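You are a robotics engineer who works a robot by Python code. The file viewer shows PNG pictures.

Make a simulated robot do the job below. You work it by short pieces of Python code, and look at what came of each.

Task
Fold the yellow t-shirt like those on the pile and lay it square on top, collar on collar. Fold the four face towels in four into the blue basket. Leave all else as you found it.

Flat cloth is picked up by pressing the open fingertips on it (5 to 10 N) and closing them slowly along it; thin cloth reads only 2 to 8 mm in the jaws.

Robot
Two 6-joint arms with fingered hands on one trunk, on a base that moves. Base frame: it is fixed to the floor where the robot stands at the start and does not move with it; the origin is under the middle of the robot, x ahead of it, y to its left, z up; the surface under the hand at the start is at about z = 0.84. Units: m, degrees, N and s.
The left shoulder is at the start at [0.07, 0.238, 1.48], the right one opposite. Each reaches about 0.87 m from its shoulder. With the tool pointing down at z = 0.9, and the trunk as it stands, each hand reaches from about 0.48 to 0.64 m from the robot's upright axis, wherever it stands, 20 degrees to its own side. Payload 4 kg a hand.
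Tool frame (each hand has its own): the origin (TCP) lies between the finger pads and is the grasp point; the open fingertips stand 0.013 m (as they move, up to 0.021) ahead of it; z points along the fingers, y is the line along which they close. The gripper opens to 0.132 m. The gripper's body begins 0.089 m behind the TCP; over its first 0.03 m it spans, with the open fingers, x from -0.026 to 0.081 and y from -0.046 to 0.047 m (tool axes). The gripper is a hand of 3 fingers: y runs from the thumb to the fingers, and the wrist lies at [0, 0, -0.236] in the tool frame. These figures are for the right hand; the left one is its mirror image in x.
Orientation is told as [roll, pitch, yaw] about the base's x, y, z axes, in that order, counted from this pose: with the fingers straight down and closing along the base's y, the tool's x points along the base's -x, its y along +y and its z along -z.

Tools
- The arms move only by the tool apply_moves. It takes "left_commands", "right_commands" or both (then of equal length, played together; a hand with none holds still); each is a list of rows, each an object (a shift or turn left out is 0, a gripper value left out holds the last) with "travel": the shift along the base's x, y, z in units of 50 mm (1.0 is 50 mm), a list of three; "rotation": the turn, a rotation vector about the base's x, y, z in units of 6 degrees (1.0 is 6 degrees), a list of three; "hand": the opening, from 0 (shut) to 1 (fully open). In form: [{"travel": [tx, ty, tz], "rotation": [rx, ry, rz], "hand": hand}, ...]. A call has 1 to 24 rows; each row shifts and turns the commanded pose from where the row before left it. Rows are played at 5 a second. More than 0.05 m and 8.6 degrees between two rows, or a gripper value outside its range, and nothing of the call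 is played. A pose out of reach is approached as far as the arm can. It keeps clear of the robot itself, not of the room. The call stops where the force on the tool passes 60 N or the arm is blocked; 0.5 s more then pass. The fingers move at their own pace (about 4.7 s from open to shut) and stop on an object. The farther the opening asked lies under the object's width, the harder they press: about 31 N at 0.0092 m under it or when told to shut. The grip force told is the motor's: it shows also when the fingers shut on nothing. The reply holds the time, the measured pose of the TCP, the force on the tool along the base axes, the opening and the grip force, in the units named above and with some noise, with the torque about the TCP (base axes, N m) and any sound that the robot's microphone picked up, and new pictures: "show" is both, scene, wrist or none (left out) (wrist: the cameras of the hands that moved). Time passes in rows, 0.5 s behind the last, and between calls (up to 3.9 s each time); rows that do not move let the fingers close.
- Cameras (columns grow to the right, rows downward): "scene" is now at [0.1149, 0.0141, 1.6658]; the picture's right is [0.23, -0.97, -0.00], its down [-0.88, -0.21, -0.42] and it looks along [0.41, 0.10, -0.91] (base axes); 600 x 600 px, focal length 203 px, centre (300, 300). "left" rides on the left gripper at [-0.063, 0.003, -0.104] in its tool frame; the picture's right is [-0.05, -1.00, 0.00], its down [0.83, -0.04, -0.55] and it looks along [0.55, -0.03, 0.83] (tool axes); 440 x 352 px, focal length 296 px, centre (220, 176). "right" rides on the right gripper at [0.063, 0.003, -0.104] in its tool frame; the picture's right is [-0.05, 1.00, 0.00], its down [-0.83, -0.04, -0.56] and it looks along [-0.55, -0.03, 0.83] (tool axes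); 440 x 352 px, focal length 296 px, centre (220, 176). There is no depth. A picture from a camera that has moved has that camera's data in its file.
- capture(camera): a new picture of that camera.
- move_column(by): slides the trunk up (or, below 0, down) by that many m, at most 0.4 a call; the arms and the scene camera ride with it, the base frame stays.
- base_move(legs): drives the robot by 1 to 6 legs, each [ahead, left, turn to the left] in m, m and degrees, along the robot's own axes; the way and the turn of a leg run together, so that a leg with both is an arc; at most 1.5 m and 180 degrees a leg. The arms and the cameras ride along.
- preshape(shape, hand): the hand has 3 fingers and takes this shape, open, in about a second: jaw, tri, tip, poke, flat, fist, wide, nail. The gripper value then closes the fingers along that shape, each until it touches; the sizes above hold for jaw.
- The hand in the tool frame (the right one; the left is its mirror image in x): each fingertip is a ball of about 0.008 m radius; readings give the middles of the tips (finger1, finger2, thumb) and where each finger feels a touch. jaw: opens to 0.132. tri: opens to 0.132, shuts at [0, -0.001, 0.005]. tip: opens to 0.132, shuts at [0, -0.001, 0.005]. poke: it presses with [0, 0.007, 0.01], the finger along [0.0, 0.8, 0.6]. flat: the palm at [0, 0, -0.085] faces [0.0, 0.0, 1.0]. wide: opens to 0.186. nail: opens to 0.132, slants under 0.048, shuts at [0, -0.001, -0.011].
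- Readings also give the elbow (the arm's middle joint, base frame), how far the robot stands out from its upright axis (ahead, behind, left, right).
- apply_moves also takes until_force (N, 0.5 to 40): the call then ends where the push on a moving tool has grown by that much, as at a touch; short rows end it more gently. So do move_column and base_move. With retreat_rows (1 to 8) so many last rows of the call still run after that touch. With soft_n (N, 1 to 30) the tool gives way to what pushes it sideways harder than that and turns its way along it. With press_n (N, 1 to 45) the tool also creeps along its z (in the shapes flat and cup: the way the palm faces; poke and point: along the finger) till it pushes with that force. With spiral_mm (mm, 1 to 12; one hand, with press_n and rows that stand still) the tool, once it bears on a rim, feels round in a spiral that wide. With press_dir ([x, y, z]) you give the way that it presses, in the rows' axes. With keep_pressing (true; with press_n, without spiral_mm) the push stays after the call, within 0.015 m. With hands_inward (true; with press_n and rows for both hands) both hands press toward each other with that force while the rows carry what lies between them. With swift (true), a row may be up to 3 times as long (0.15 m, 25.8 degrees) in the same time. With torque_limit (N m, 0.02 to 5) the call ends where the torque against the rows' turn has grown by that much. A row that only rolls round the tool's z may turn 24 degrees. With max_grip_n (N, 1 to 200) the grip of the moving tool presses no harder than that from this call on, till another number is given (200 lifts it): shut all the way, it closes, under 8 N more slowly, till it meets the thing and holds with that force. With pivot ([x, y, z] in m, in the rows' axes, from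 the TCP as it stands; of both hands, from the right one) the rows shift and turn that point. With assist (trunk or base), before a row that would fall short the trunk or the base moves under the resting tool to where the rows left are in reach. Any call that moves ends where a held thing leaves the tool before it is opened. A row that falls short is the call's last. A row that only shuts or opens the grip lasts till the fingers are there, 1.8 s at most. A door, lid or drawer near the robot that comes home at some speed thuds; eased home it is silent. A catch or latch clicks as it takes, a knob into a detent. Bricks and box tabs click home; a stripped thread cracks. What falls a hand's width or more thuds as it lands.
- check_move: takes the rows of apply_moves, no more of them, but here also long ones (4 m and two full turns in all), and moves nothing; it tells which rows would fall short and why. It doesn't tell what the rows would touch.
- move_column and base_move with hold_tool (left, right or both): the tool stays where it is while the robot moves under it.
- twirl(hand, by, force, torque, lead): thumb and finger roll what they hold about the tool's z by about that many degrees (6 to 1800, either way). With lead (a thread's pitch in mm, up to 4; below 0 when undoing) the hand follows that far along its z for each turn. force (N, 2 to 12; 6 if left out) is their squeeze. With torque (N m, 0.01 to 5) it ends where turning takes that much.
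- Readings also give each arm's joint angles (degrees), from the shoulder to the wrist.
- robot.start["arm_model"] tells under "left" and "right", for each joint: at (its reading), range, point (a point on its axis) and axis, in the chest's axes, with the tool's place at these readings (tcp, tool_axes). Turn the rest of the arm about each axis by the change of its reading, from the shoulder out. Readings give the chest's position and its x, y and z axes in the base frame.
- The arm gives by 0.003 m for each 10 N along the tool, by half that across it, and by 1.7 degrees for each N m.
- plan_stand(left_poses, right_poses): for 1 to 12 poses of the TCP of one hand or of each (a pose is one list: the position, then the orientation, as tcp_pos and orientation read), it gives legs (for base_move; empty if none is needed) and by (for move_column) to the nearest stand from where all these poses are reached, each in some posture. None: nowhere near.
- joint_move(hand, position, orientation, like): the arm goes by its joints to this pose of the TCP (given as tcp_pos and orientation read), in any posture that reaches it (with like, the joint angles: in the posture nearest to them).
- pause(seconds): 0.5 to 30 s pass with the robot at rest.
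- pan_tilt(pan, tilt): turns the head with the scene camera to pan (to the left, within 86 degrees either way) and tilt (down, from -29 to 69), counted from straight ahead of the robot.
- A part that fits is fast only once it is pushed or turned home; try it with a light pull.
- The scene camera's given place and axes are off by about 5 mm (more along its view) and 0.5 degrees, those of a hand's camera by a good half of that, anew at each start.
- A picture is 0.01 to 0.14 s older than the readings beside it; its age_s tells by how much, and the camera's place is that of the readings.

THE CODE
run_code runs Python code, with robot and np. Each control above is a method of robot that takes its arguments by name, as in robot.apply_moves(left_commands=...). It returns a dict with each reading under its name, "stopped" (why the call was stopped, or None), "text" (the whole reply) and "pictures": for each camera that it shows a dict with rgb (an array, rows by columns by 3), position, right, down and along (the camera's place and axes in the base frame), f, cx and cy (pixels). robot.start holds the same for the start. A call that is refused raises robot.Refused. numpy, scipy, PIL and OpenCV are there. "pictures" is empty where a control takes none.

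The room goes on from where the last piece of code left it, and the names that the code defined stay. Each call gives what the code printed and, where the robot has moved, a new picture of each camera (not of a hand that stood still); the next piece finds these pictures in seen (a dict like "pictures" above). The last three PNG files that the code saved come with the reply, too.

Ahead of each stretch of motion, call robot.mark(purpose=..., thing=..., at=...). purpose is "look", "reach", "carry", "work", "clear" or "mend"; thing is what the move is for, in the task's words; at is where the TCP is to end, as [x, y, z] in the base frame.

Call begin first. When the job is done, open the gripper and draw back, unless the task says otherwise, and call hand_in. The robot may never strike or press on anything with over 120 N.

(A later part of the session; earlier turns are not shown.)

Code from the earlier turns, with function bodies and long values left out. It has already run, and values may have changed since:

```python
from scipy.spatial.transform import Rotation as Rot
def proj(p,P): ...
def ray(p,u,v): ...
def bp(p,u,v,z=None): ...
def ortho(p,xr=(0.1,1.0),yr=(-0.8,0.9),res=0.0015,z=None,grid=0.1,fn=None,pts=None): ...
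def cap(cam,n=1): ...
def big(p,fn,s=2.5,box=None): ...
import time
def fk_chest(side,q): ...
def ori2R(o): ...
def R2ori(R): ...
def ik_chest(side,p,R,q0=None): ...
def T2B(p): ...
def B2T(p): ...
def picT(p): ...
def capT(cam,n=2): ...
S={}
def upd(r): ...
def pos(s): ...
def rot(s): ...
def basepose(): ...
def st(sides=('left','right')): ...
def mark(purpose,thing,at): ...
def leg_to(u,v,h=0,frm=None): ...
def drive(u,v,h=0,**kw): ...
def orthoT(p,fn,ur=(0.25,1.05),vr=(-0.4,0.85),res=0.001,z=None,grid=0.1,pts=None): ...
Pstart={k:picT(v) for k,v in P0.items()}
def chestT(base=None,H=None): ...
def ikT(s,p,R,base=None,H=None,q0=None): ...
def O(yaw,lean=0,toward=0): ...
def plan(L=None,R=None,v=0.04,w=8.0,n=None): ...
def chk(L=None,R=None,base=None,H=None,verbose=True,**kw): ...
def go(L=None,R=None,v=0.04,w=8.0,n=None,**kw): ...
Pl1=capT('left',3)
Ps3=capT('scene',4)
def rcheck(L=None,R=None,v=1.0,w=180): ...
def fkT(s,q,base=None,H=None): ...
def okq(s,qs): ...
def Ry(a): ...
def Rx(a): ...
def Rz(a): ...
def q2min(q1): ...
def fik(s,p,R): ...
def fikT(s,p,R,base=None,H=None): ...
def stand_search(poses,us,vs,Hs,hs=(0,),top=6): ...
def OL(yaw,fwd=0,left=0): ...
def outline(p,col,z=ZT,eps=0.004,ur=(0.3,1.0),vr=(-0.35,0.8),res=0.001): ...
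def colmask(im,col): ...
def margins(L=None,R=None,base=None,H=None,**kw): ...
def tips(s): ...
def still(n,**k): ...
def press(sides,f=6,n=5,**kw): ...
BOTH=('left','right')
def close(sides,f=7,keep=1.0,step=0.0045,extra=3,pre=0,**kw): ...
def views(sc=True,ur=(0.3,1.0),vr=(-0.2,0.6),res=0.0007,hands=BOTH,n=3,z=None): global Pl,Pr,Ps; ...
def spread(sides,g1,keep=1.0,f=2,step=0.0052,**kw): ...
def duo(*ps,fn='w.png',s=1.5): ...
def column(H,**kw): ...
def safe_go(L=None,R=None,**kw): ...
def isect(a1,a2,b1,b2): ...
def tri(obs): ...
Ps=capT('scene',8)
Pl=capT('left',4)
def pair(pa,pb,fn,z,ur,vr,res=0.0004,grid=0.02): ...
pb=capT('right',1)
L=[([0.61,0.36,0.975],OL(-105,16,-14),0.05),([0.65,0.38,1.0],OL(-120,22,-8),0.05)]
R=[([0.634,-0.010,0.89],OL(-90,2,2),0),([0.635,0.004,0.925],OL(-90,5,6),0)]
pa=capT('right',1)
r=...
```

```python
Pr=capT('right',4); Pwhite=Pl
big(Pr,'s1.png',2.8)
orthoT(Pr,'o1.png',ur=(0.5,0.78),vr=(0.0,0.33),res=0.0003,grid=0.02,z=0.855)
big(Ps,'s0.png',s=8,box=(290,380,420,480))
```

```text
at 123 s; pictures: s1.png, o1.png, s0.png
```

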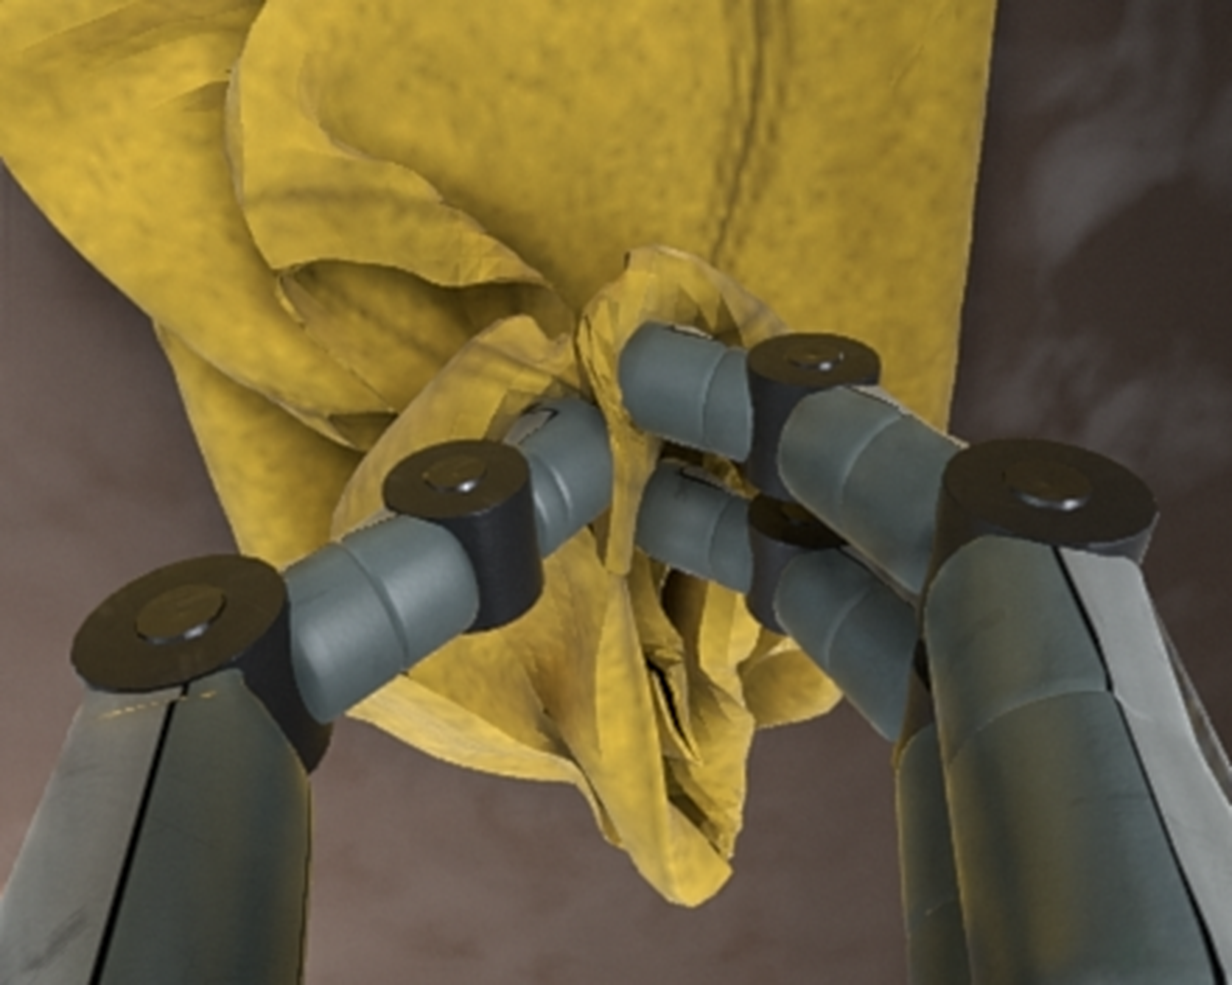

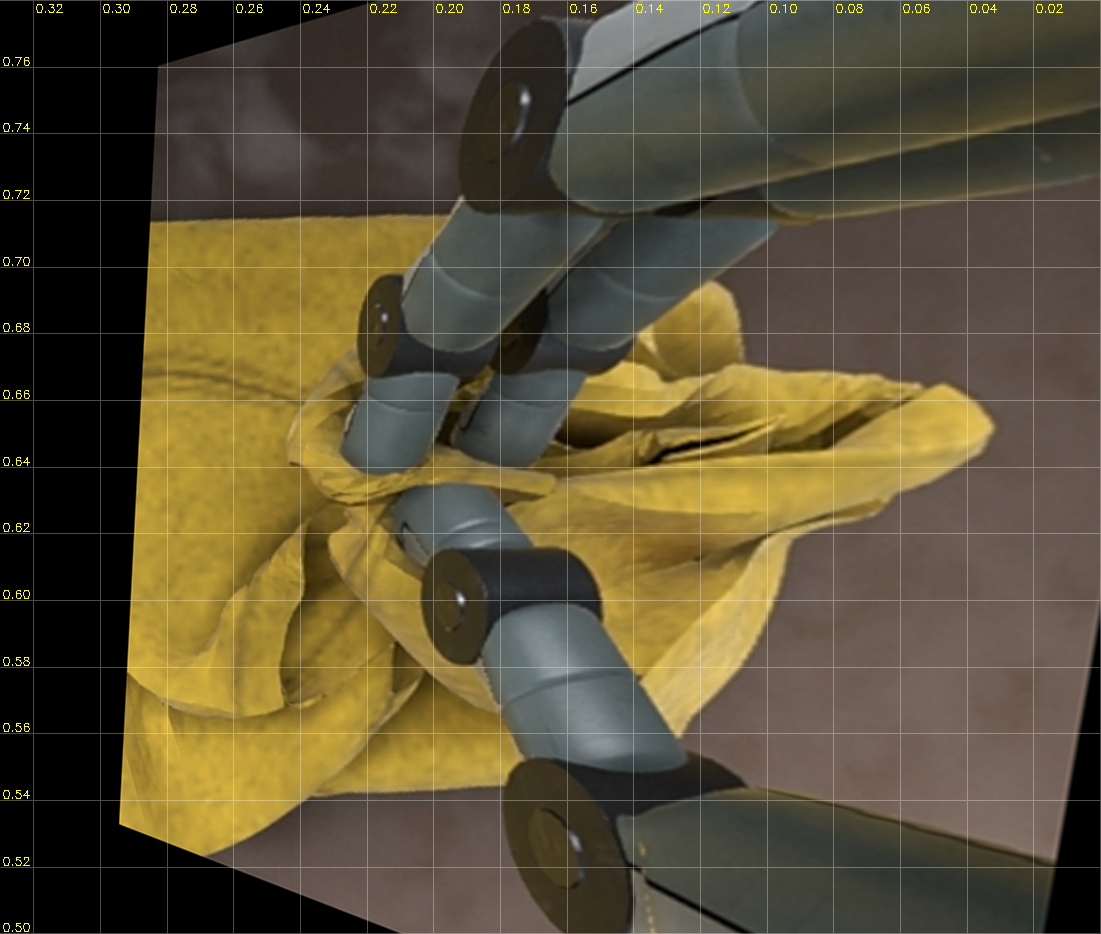

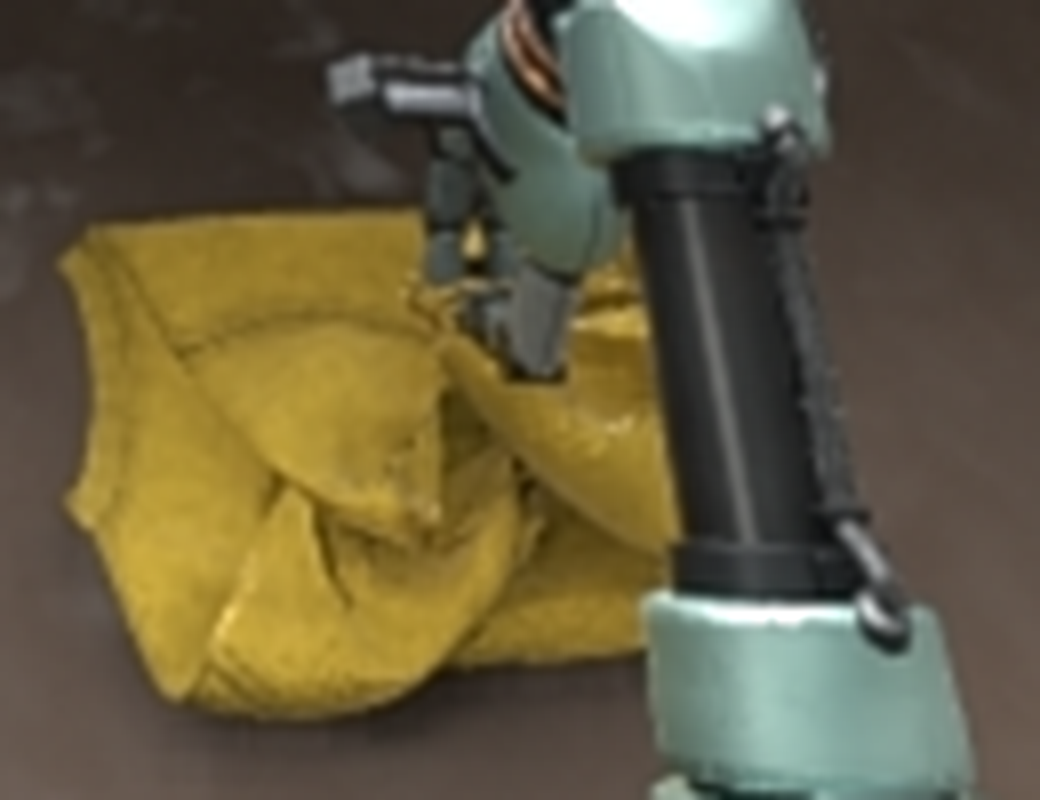

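```python
def best(posefn,leans,us,vs,Hs,hs):
    for ln in leans:
        print(ln,stand_search(posefn(*ln),us,vs,Hs,hs,top=2))
def hem(lL,lR): return [('left',[0.70,-0.025,0.857],OL(-90,0,-lL)),('right',[0.565,-0.025,0.857],OL(-90,0,lR)),('right',[0.575,-0.025,0.857],OL(-90,0,lR))]
t0=time.time()
best(hem,[(10,10),(10,20),(5,25),(15,15),(20,20)],np.arange(0.12,0.225,0.02),np.arange(0.2,0.5,0.015),[1.2,1.26,1.32],[-35,-45,-55])
print(time.time()-t0)
```

```text
(10, 10) [(0.8, 0.2, 0.44, 1.26, -45), (0.7, 0.22, 0.455, 1.26, -45)]
(10, 20) [(4.8, 0.16, 0.425, 1.2, -45), (4.1, 0.18, 0.425, 1.26, -45)]
(5, 25) [(5.4, 0.16, 0.41, 1.2, -45), (4.5, 0.18, 0.41, 1.26, -45)]
(15, 15) [(4.1, 0.16, 0.44, 1.2, -45), (3.9, 0.18, 0.44, 1.26, -45)]
(20, 20) [(4.8, 0.16, 0.425, 1.2, -45), (3.8, 0.12, 0.365, 1.26, -35)]
1.8146765232086182
at 123 s; pictures: none, as the robot has not moved
```

```python
mark('mend','yellow t-shirt',[0.633,-0.022,0.862])
r=drive(0.097,0.16,-0.5); st(['right'])
pa=capT('right',1)
R=[([0.633,-0.018,0.89],OL(-90,2,2),0),([0.633,-0.026,0.866],OL(-90,2,1),0)]
r=safe_go(None,R,v=0.015); st(['right'])
views(ur=(0.42,1.0),hands=('right',)); duo(pa,Pr)
```

```text
right pos [0.6358 0.0039 0.9217] ori [  4.7   6.2 -90. ] F [-0.3  0.3  0. ] open 0.008 grip 30.5 q [23.8, -9.5, 0.0, 94.6, -3.0, -113.4, 1.9]
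t 125.5 base [ 0.099  0.167 -0.3  ] H 1.3108 stopped: None
right pos [ 0.633  -0.0262  0.866 ] ori [  2.3   1.2 -90.1] F [-0.2  0.5  0.1] open 0.008 grip 31.0 q [21.9, -7.0, 0.0, 87.4, -5.7, -106.9, 0.4]
t 126.9 base [ 0.099  0.167 -0.3  ] H 1.3108 stopped: None
at 127 s; pictures: scene, right, left, o0.png, w.png
```

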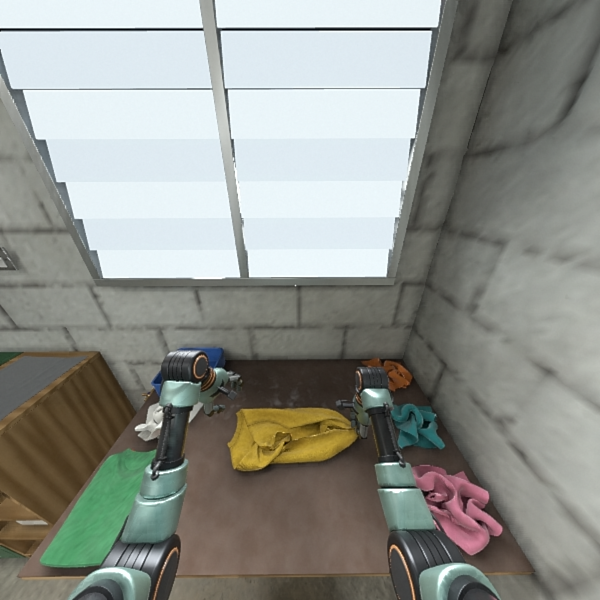

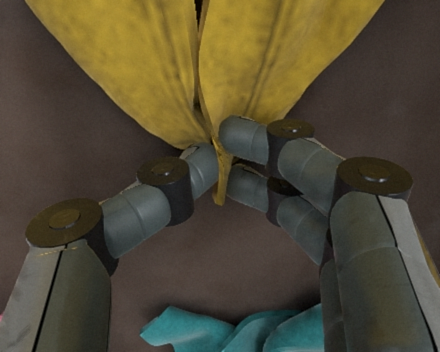

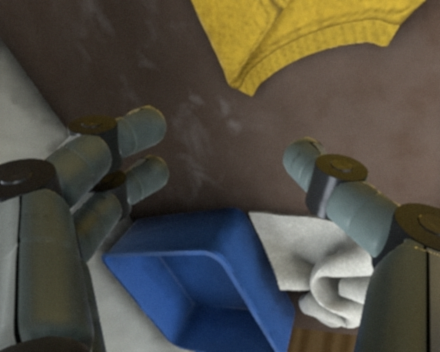

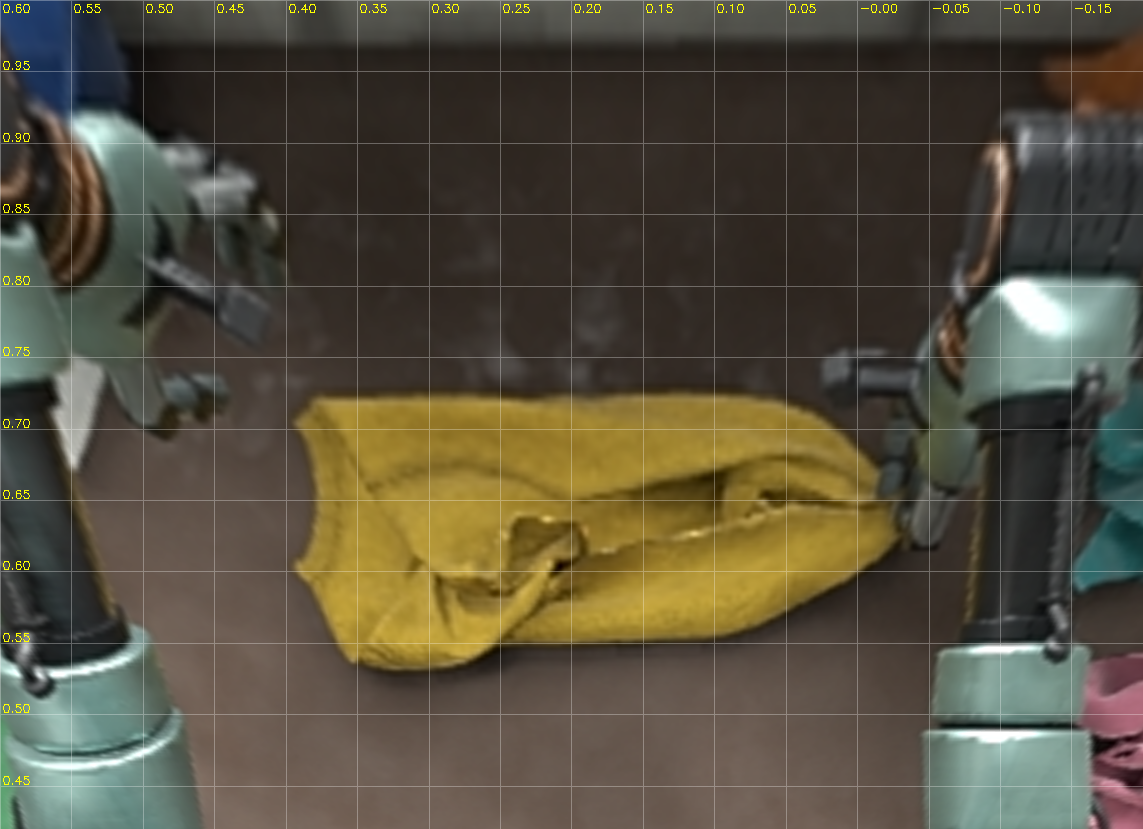

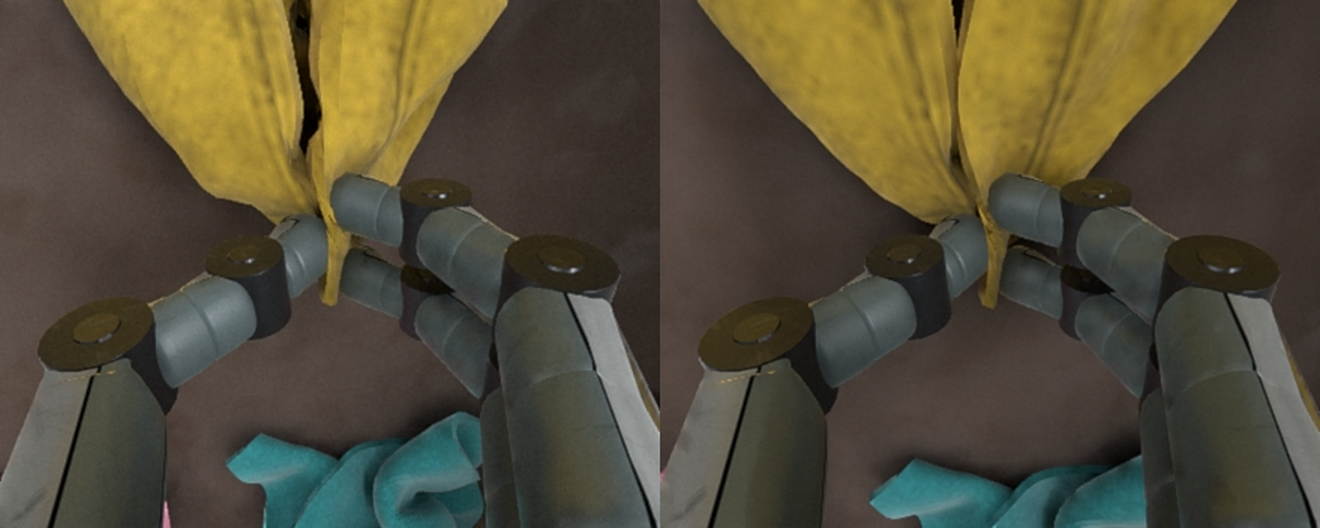

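```python
mark('mend','yellow t-shirt',[0.633,-0.026,0.857])
r=safe_go(None,[([0.633,-0.024,0.857],None,0)],v=0.005); st(['right'])
r=spread(['right'],0.10,keep=0,f=0); st(['right'])
pa=capT('right',1)
R=[([0.63,-0.02,0.90],OL(-90,3,2),0.09)]
r=safe_go(None,R,v=0.025); st(['right'])
views(ur=(0.42,1.0),hands=('right',)); duo(pa,Pr)
```

```text
right pos [ 0.6331 -0.0238  0.8579] ori [  2.3   1.2 -90.1] F [ 0.1 -0.4  2.3] open 0.008 grip 31.1 q [21.6, -7.3, 0.0, 86.3, -5.9, -105.5, 0.6]
t 127.9 base [ 0.099  0.167 -0.3  ] H 1.3109 stopped: None
right pos [ 0.6331 -0.0236  0.8571] ori [  2.3   1.2 -90.1] F [-0.2 -0.1 -0.1] open 0.0982 grip 0.0 q [21.6, -7.3, 0.0, 86.3, -6.0, -105.4, 0.5]
t 135.3 base [ 0.099  0.167 -0.3  ] H 1.3108 stopped: None
right pos [ 0.6295 -0.0202  0.8998] ori [  2.7   1.7 -89.6] F [-0.2 -0.4 -0.3] open 0.0913 grip 0.0 q [22.8, -8.3, 0.0, 92.3, -6.5, -112.3, -0.4]
t 136.2 base [ 0.099  0.167 -0.3  ] H 1.3108 stopped: None
at 136 s; pictures: scene, right, o0.png, w.png
```

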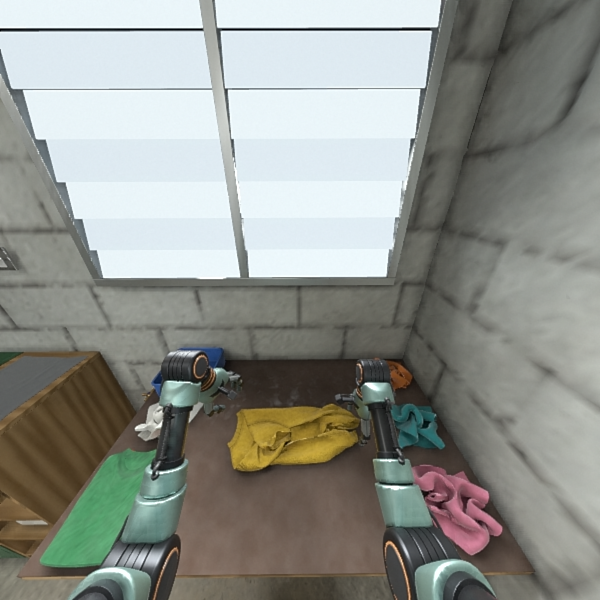

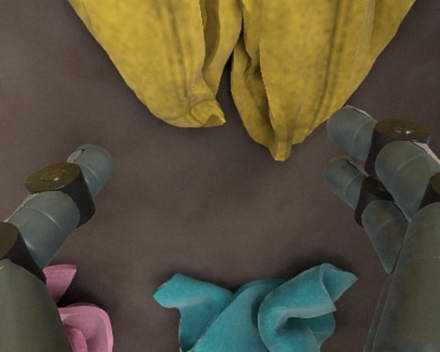

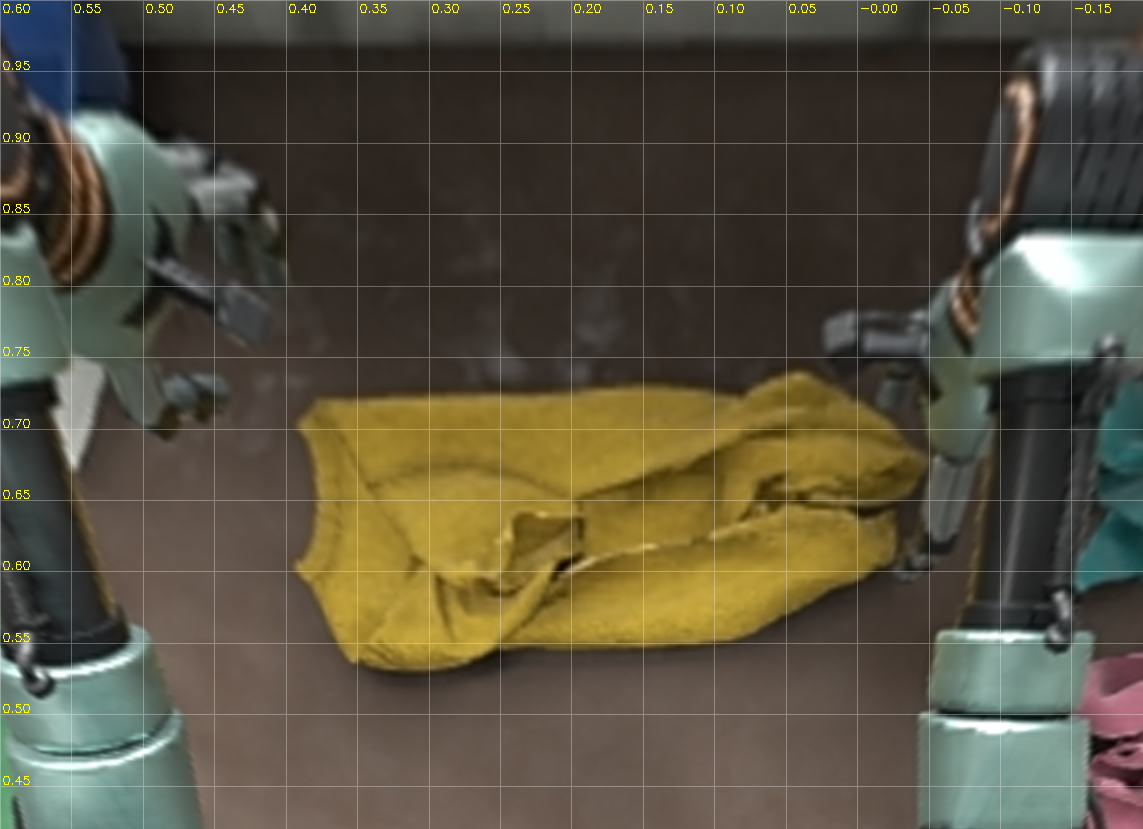

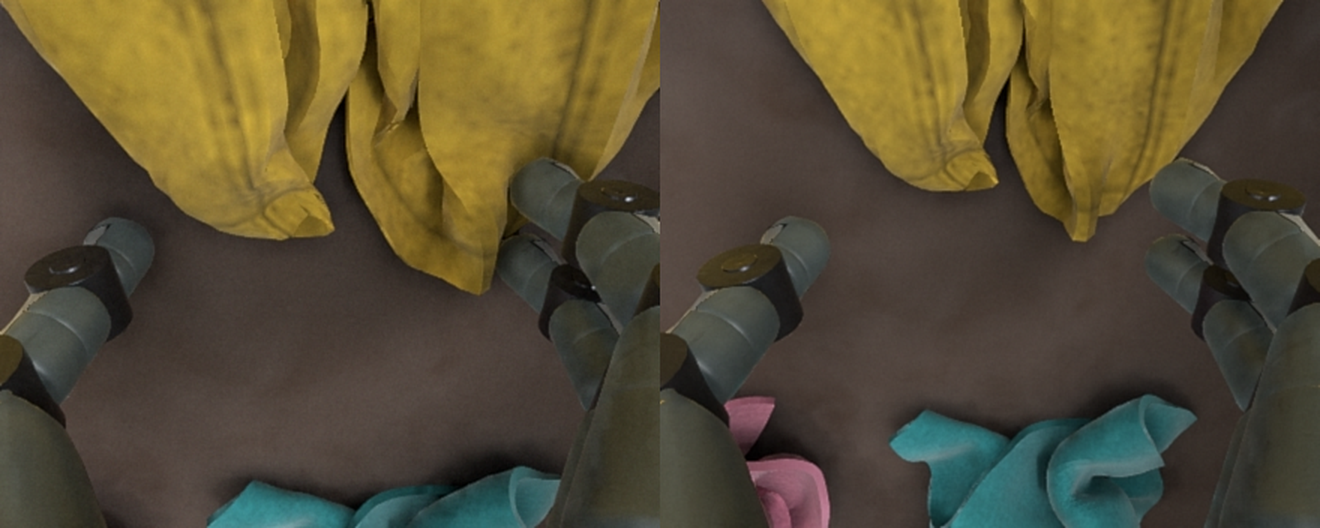

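```python
Phorn=Pr
orthoT(Pr,'o1.png',ur=(0.52,0.76),vr=(-0.08,0.08),res=0.0003,grid=0.02,z=0.852)
def hem2(a,b):
    return [('left',[0.665,-0.028,0.857],OL(-90,0,-a)),('left',[0.78,-0.04,0.875],OL(-90,25,-20)),('right',[0.615,-0.012,0.857],OL(-90,0,b)),('right',[0.49,-0.04,0.875],OL(-90,0,15)),
            ('left',[0.70,-0.025,0.857],OL(-90,0,-13)),('right',[0.565,-0.025,0.857],OL(-90,0,13))]
best(hem2,[(15,15),(20,15),(25,15),(25,20)],np.arange(0.14,0.215,0.01),np.arange(0.36,0.5,0.01),[1.2,1.23,1.26,1.29],[-40,-45,-50])
```

```text
(15, 15) [(-1.9, 0.15, 0.37, 1.29, -40), (-2.5, 0.16, 0.39, 1.29, -40)]
(20, 15) [(-1.9, 0.15, 0.37, 1.29, -40), (-2.9, 0.16, 0.39, 1.29, -40)]
(25, 15) [(-2.0, 0.15, 0.37, 1.29, -40), (-3.3, 0.16, 0.39, 1.29, -40)]
(25, 20) [(-3.6, 0.16, 0.37, 1.29, -40), (-3.9, 0.16, 0.36, 1.29, -40)]
at 136 s; pictures: o1.png
```

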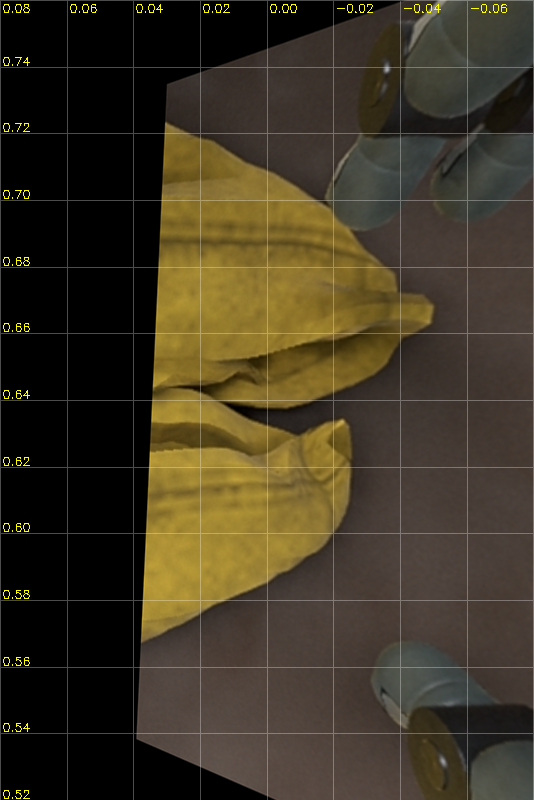

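```python
def minlean(s,p_,yaw,base=None,H=None,fw=None,lf=None,need=2.0,pref=(0,0)):
    c,C=chestT(base,H); fw=np.arange(-40,61,4) if fw is None else fw; lf=np.arange(-48,49,4) if lf is None else lf
    cand=sorted([(np.hypot(f-pref[0],l-pref[1]),f,l) for f in fw for l in lf]); pc=C.T@(np.asarray(p_,float)-c)
    for d,f,l in cand:
        key=(yaw,f,l)
        if key not in _OC: _OC[key]=OL(yaw,f,l)
        if fik(s,pc,C.T@_OC[key])[1]>=need: return d,f,l
    return 99,None,None
_OC={}
G=[('left',[0.668,-0.028,0.857]),('right',[0.612,-0.008,0.857]),('left',[0.70,-0.025,0.857]),('right',[0.565,-0.025,0.857])]
out=[]
for h in (-40,-45,-50):
  for H in (1.2,1.25,1.3):
    for u in np.arange(0.14,0.215,0.015):
      for v in np.arange(0.34,0.52,0.01):
        ds=[minlean(s,p_,-90,(u,v,h),H,fw=[0],lf=np.arange(-40,41,2),need=1.5)[0] for s,p_ in G]
        out.append((max(ds)+0.3*sum(ds),ds,round(u,3),round(v,3),h,H))
out.sort(key=lambda a:a[0])
for o in out[:6]: print([float(d) for d in o[1]],o[2:])
o=out[0]; b=(o[2],o[3],o[4])
print(minlean('left',[0.78,-0.04,0.875],-90,b,o[5]),minlean('right',[0.49,-0.04,0.875],-90,b,o[5]))
```

```text
[6.0, 12.0, 10.0, 12.0] (np.float64(0.17), np.float64(0.44), -45, 1.2)
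[8.0, 10.0, 12.0, 10.0] (np.float64(0.17), np.float64(0.45), -45, 1.2)
[4.0, 14.0, 8.0, 14.0] (np.float64(0.17), np.float64(0.43), -45, 1.2)
[12.0, 8.0, 14.0, 8.0] (np.float64(0.17), np.float64(0.46), -45, 1.2)
[2.0, 18.0, 4.0, 16.0] (np.float64(0.17), np.float64(0.42), -45, 1.2)
[12.0, 10.0, 16.0, 10.0] (np.float64(0.14), np.float64(0.41), -40, 1.25)
(np.float64(21.540659228538015), np.int64(8), np.int64(-20)) (np.float64(24.331050121192877), np.int64(24), np.int64(4))
at 136 s; pictures: none, as the robot has not moved
```

```python
def rel(p_,R_,base,H):
    "pose wanted at a future stand -> the same arm posture at the present stand"
    c1,C1=chestT(base,H); c0,C0=chestT(); M=C0@C1.T
    return c0+M@(np.asarray(p_,float)-c1), M@R_
B1=(0.175,0.44,-45); H1=1.22
Lt=([0.672,-0.025,0.905],OL(-90,0,-12)); Rt=([0.535,-0.03,0.905],OL(-90,8,20))
print(fikT('left',*Lt,B1,H1)[:2],fikT('right',*Rt,B1,H1)[:2])
L=[rel(*Lt,B1,H1)+(0.045,)]; R=[rel(*Rt,B1,H1)+(0.04,)]
print(L[0][0],R[0][0],margins(L,R)); print(rcheck(L,R)['text'])
```

```text
(array([ 57.07049244, -19.02762551,   0.        ,  47.18629124,
        -4.20503146, -95.05943495,  59.40478783]), np.float64(0.18647298012330893)) (array([  46.36739573,   -9.72744142,    0.        ,   67.37705008,
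         15.93269815, -119.15918612,  -30.44117357]), np.float64(-4.159186120738994))
[0.77558097 0.18243476 0.99645993] [0.68147641 0.08275111 0.99639759] {'left': (-1.3, 6, 10), 'right': (-4.2, 9, 10)}
left hand would fall short: row 1 (row 1: the arm would meet the robot's body; short by 0.123 m and 40.0 degrees; another posture of the arm reaches the last pose; with assist the robot looks for a place from which the rows are in reach)
right hand would fall short: row 1 (row 1: joint 5 at its end (1 is at the shoulder); short by 0.107 m and 34.0 degrees; the last pose is in reach with the trunk moved by 0.05 m; with assist the robot looks for a place from which the rows are in reach)
left fingertips at the last pose, as now bent (base frame): [[0.831, -0.014, 0.995], [0.82, 0.007, 0.99], [0.767, -0.037, 0.993]]
right fingertips at the last pose, as now bent (base frame): [[0.72, -0.056, 1.003], [0.732, -0.075, 0.994], [0.634, -0.116, 0.986]]
at 136 s; pictures: scene
```

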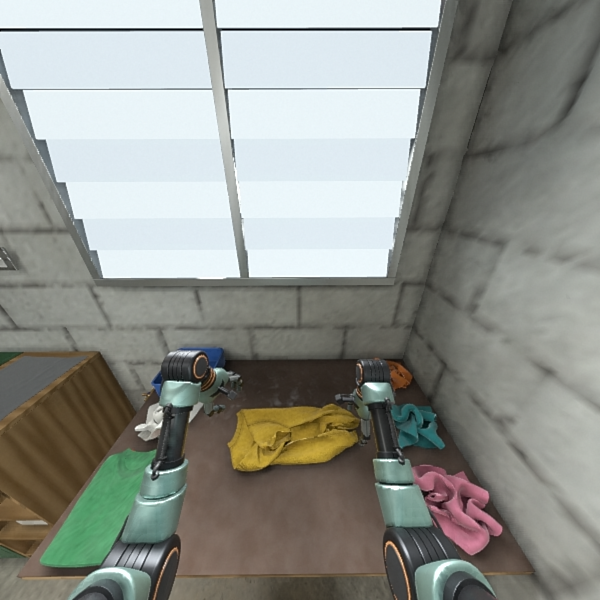

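```python
def jpath(s,p1,R1,n,g=None,frm=None,lift=0.0):
    p0,R0_=(pos(s),rot(s)) if frm is None else frm
    q0=fikT(s,p0,R0_)[0]; q1,m,_=fikT(s,p1,R1)
    assert q1 is not None and m>-0.5,(s,q1,m)
    e0=np.asarray(p0)-fkT(s,q0)[0]; e1=np.asarray(p1)-fkT(s,q1)[0]; W=[]
    for i in range(1,n+1):
        t=i/n; q=q0+(q1-q0)*t
        if i<n: q[1]=max(q[1],q2min(q[0])+min(2.0,6*min(t,1-t)+0.5))
        p_,R_,_=fkT(s,q); p_=p_+e0*(1-t)+e1*t+[0,0,lift*np.sin(np.pi*t)]
        W.append((p_,R_,g) if i<n else (np.asarray(p1,float),R1,g))
    return W
def jplan(L=None,R=None,v=0.042,w=8.2,nmin=2,lift=0.0):
    T={s:x for s,x in (('left',L),('right',R)) if x is not None}
    for n in range(nmin,60):
        W={s:jpath(s,T[s][0],T[s][1],n,T[s][2] if len(T[s])>2 else None,lift=lift) for s in T}; ok=True
        for s in W:
            pp,RR=pos(s),rot(s)
            for p_,R_,_ in W[s]:
                if np.linalg.norm(p_-pp)>v or np.degrees(Rot.from_matrix(R_@RR.T).magnitude())>w: ok=False
                pp,RR=p_,R_
        if ok: return W.get('left'),W.get('right')
def check_rows(L,R,**kw):
    rows,path=plan(L,R,**kw); N=len(next(iter(rows.values())))
    if N>24:
        k=int(np.ceil(N/24)); idx=list(range(k-1,N,k)); idx+=[] if idx[-1]==N-1 else [N-1]
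        rows,path=plan(*[[path[s][i] for i in idx] if s in path else None for s in BOTH],v=1,w=180)
    return robot.check_move(**{s+'_commands':rows[s] for s in rows})['text']
def jgo(L=None,R=None,dry=False,v=0.042,w=8.2,nmin=2,lift=0.0,**kw):
    WL,WR=jplan(L,R,v,w,nmin,lift)
    t=check_rows(WL,WR,v=0.049,w=8.5)
    zs={s:round(min(x[0][2] for x in W),3) for s,W in (('left',WL),('right',WR)) if W}
    if dry or not t.startswith('every'):
        print(t,margins(WL,WR,v=0.049,w=8.5),'min z',zs)
        if not dry: raise RuntimeError('out of reach')
        return WL,WR
    return go(WL,WR,v=0.049,w=8.5,**kw)
Lt=([0.672,-0.025,0.905],OL(-90,0,-16)); Rt=([0.535,-0.03,0.905],OL(-90,22,8))
print(fikT('left',*Lt,B1,H1)[:2],fikT('right',*Rt,B1,H1)[:2])
print(minlean('right',Rt[0],-90,B1,H1,need=3))
WL,WR=jgo(rel(*Lt,B1,H1)+(0.045,),rel(*Rt,B1,H1)+(0.04,),dry=True)
```

```text
(array([ 52.9238462 , -18.76918321,   0.        ,  54.24229904,
        -2.89351803, -94.69061845,  58.17021552]), np.float64(-0.3844139652255336)) (array([  32.83121874,  -12.29233333,    0.        ,   90.47251476,
         10.2764582 , -111.28423986,  -34.61645338]), np.float64(1.1570322948012972))
(np.float64(26.832815729997478), np.int64(24), np.int64(12))
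every row is in reach
left fingertips at the last pose, as now bent (base frame): [[0.831, -0.014, 0.996], [0.82, 0.006, 0.989], [0.768, -0.037, 0.993]]
right fingertips at the last pose, as now bent (base frame): [[0.718, -0.058, 1.013], [0.731, -0.078, 1.01], [0.638, -0.114, 0.973]] {'left': (-0.4, 11, 12), 'right': (1.2, 11, 12)} min z {'left': np.float64(0.988), 'right': np.float64(0.907)}
at 136 s; pictures: scene
```

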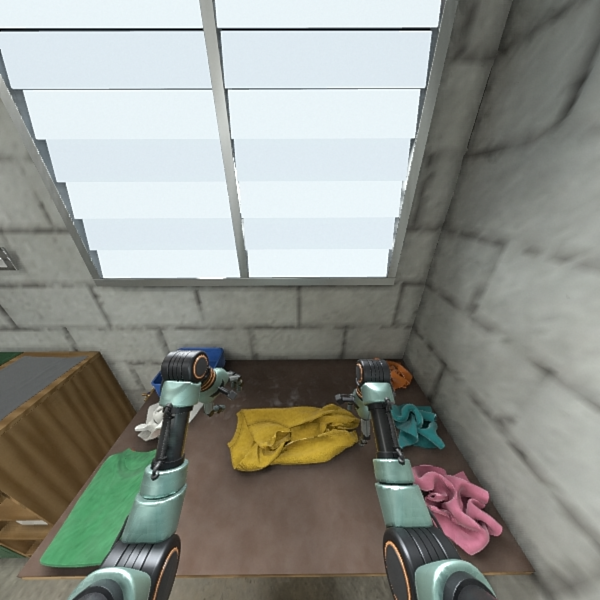

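```python
B1=(0.175,0.433,-45)
Lt=([0.675,-0.025,0.905],OL(-90,-2,-11)); Rt=([0.53,-0.03,0.905],OL(-90,24,11))
print(fikT('left',*Lt,B1,H1)[1],fikT('right',*Rt,B1,H1)[1])
mark('mend','yellow t-shirt',Lt[0])
r=jgo(rel(*Lt,B1,H1)+(0.04,),rel(*Rt,B1,H1)+(0.04,)); 
r=drive(*B1); st()
r=column(H1); st()
views(ur=(0.42,0.9),vr=(-0.25,0.55))
```

```text
1.6642218968329807 2.5016619443482426
left pos [ 0.6694 -0.0287  0.9967] ori [ -2.2 -11.  -89.8] F [-0.2 -0.6  0.1] open 0.0391 grip 0.1 q [57.1, -18.0, 0.0, 48.1, -2.3, -97.9, 59.0]
right pos [ 0.5246 -0.0343  0.9965] ori [ 24.5  11.1 -87.7] F [-0.3  1.   1. ] open 0.04 grip 0.1 q [31.1, -10.4, 0.0, 93.2, 16.5, -112.2, -32.4]
t 141.7 base [  0.173   0.428 -44.8  ] H 1.3108 stopped: None
left pos [ 0.67   -0.0273  0.9067] ori [ -2.2 -11.1 -89.8] F [-0.3 -0.2  0.3] open 0.0391 grip 0.1 q [57.1, -18.0, 0.0, 48.2, -2.3, -97.9, 59.0]
right pos [ 0.5256 -0.0329  0.907 ] ori [ 24.5  11.  -87.7] F [0.1 0.9 1.1] open 0.04 grip 0.1 q [31.2, -10.4, 0.0, 93.2, 16.5, -112.2, -32.4]
t 143.4 base [  0.173   0.428 -44.8  ] H 1.2205 stopped: None
at 143 s; pictures: scene, right, left, o0.png, w.png
```

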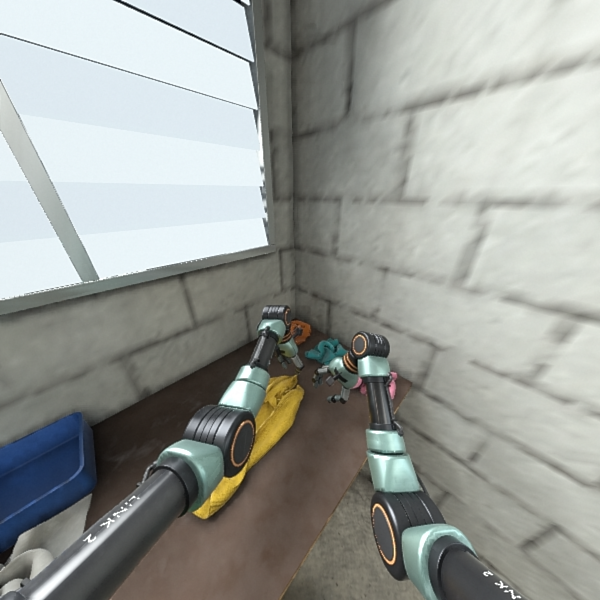

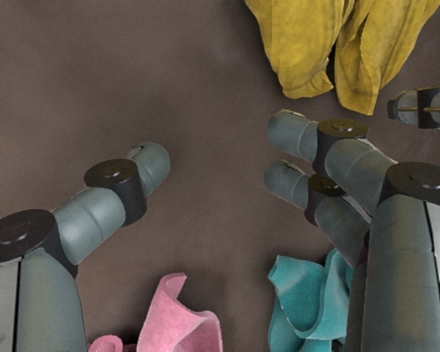

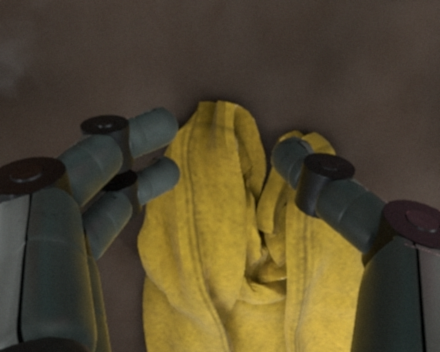

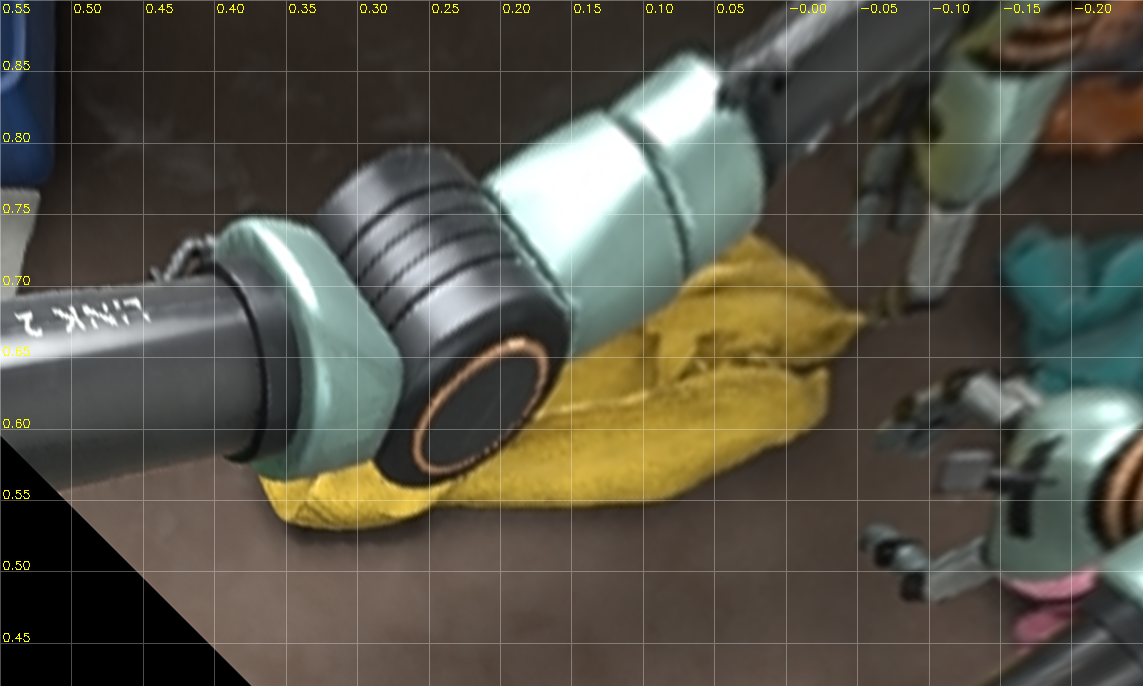

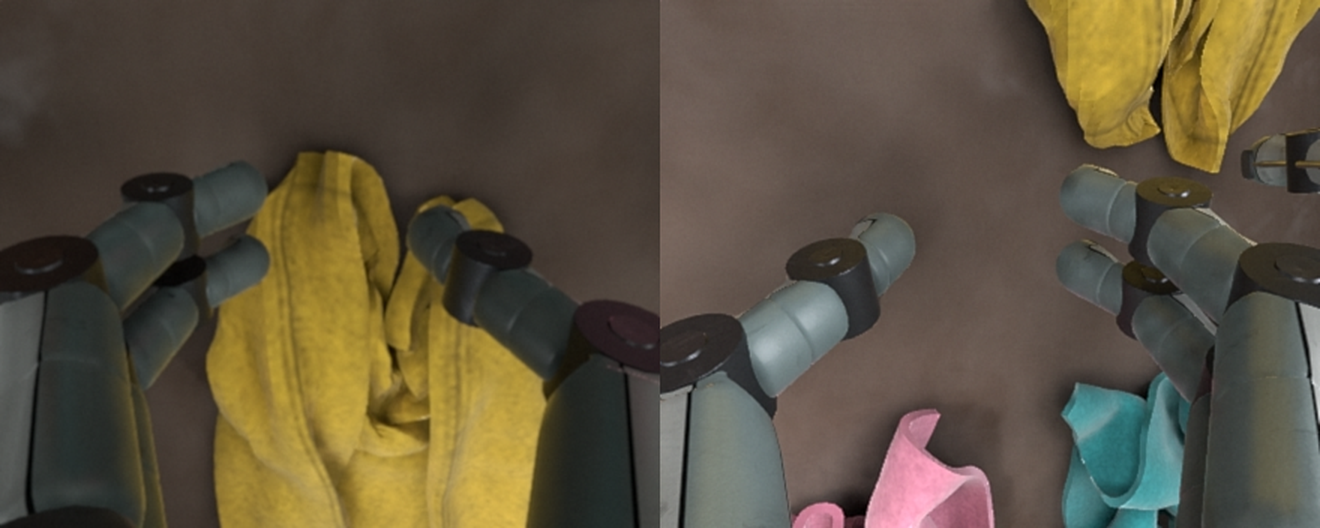

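```python
print(tri([(Pl,(203,101)),(Phorn,(282,160))]))
tl=np.array([0.671,-0.029,0.858])
r=safe_go([(tl,OL(-90,1,-7),0.036)],None,v=0.02)
r=press(['left'],f=5,n=4); st(['left']); print(tips('left').round(4))
pa=capT('left',1)
r=close(['left'],f=5,keep=0,extra=2); st(['left'])
pb=capT('left',1); duo(pa,pb)
print(minlean('left',[0.76,-0.04,0.872],-90,need=2), minlean('right',[0.612,-0.008,0.857],-90,fw=[2],lf=np.arange(0,30),need=1), minlean('right',[0.612,-0.008,0.89],-90,need=1))
```

```text
(array([ 0.6726, -0.0463,  0.8536]), [10.9, 10.5])
left pos [ 0.6718 -0.0296  0.8553] ori [  1.2  -7.  -89.8] F [0.1 0.3 4.6] open 0.0368 grip 0.1 q [59.2, -18.8, 0.0, 35.0, -7.2, -88.6, 60.7]
t 146.0 base [  0.173   0.428 -44.8  ] H 1.2205 stopped: None
[[ 0.6985 -0.0417  0.852 ]
 [ 0.6984 -0.0185  0.8497]
 [ 0.6456 -0.0302  0.8518]]
left pos [ 0.6723 -0.0291  0.854 ] ori [  1.1  -6.9 -89.8] F [2.2 0.4 4.6] open 0.0062 grip 30.8 q [59.3, -18.8, 0.0, 34.6, -7.1, -88.4, 60.7]
t 149.6 base [  0.173   0.428 -44.8  ] H 1.2205 stopped: None
(np.float64(17.88854381999832), np.int64(8), np.int64(-16)) (np.float64(14.142135623730951), 2, np.int64(14)) (np.float64(16.0), np.int64(0), np.int64(16))
at 150 s; pictures: scene, left, w.png
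```

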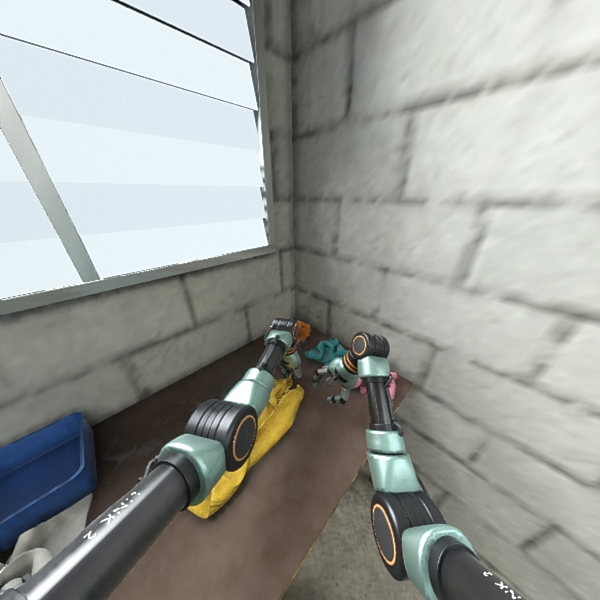

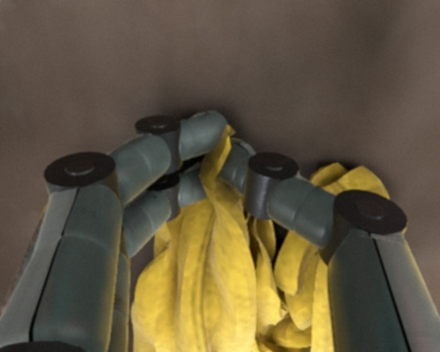

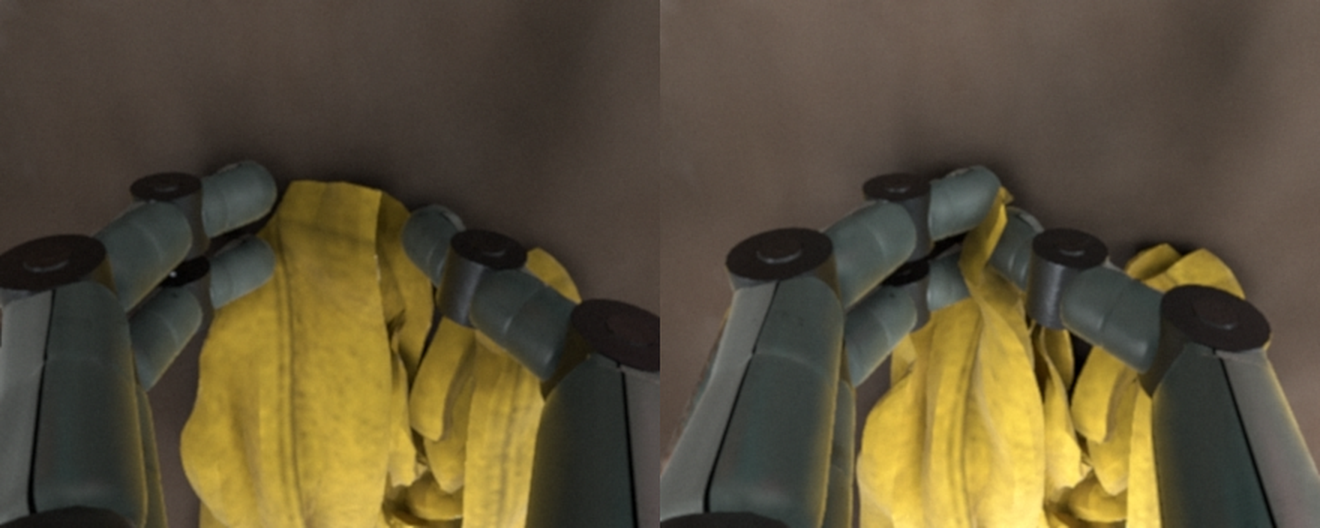

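```python
mark('mend','yellow t-shirt',[0.612,-0.008,0.885])
r=safe_go([([0.69,-0.031,0.875],OL(-90,2,-10),0),([0.755,-0.036,0.875],OL(-90,8,-17),0)],None,v=0.025)
r=jgo(None,([0.610,-0.01,0.888],OL(-90,1,16),0.036)); st()
views(ur=(0.42,0.9),vr=(-0.25,0.55))
orthoT(Pr,'o1.png',ur=(0.52,0.76),vr=(-0.08,0.08),res=0.0003,grid=0.02,z=0.852)
```

```text
left pos [ 0.7541 -0.0366  0.8728] ori [  8.2 -16.8 -91.6] F [-0.4  0.2  0.1] open 0.006 grip 31.4 q [59.4, -12.8, 0.0, 37.6, -3.4, -79.0, 54.7]
right pos [ 0.6093 -0.0092  0.8879] ori [  1.1  16.3 -89.7] F [ 0.7 -0.7  0.2] open 0.0363 grip 0.0 q [62.1, -18.1, 0.0, 34.4, 6.6, -104.4, -27.2]
t 153.7 base [  0.173   0.428 -44.8  ] H 1.2205 stopped: None
at 154 s; pictures: scene, right, left, o0.png, w.png, o1.png
```

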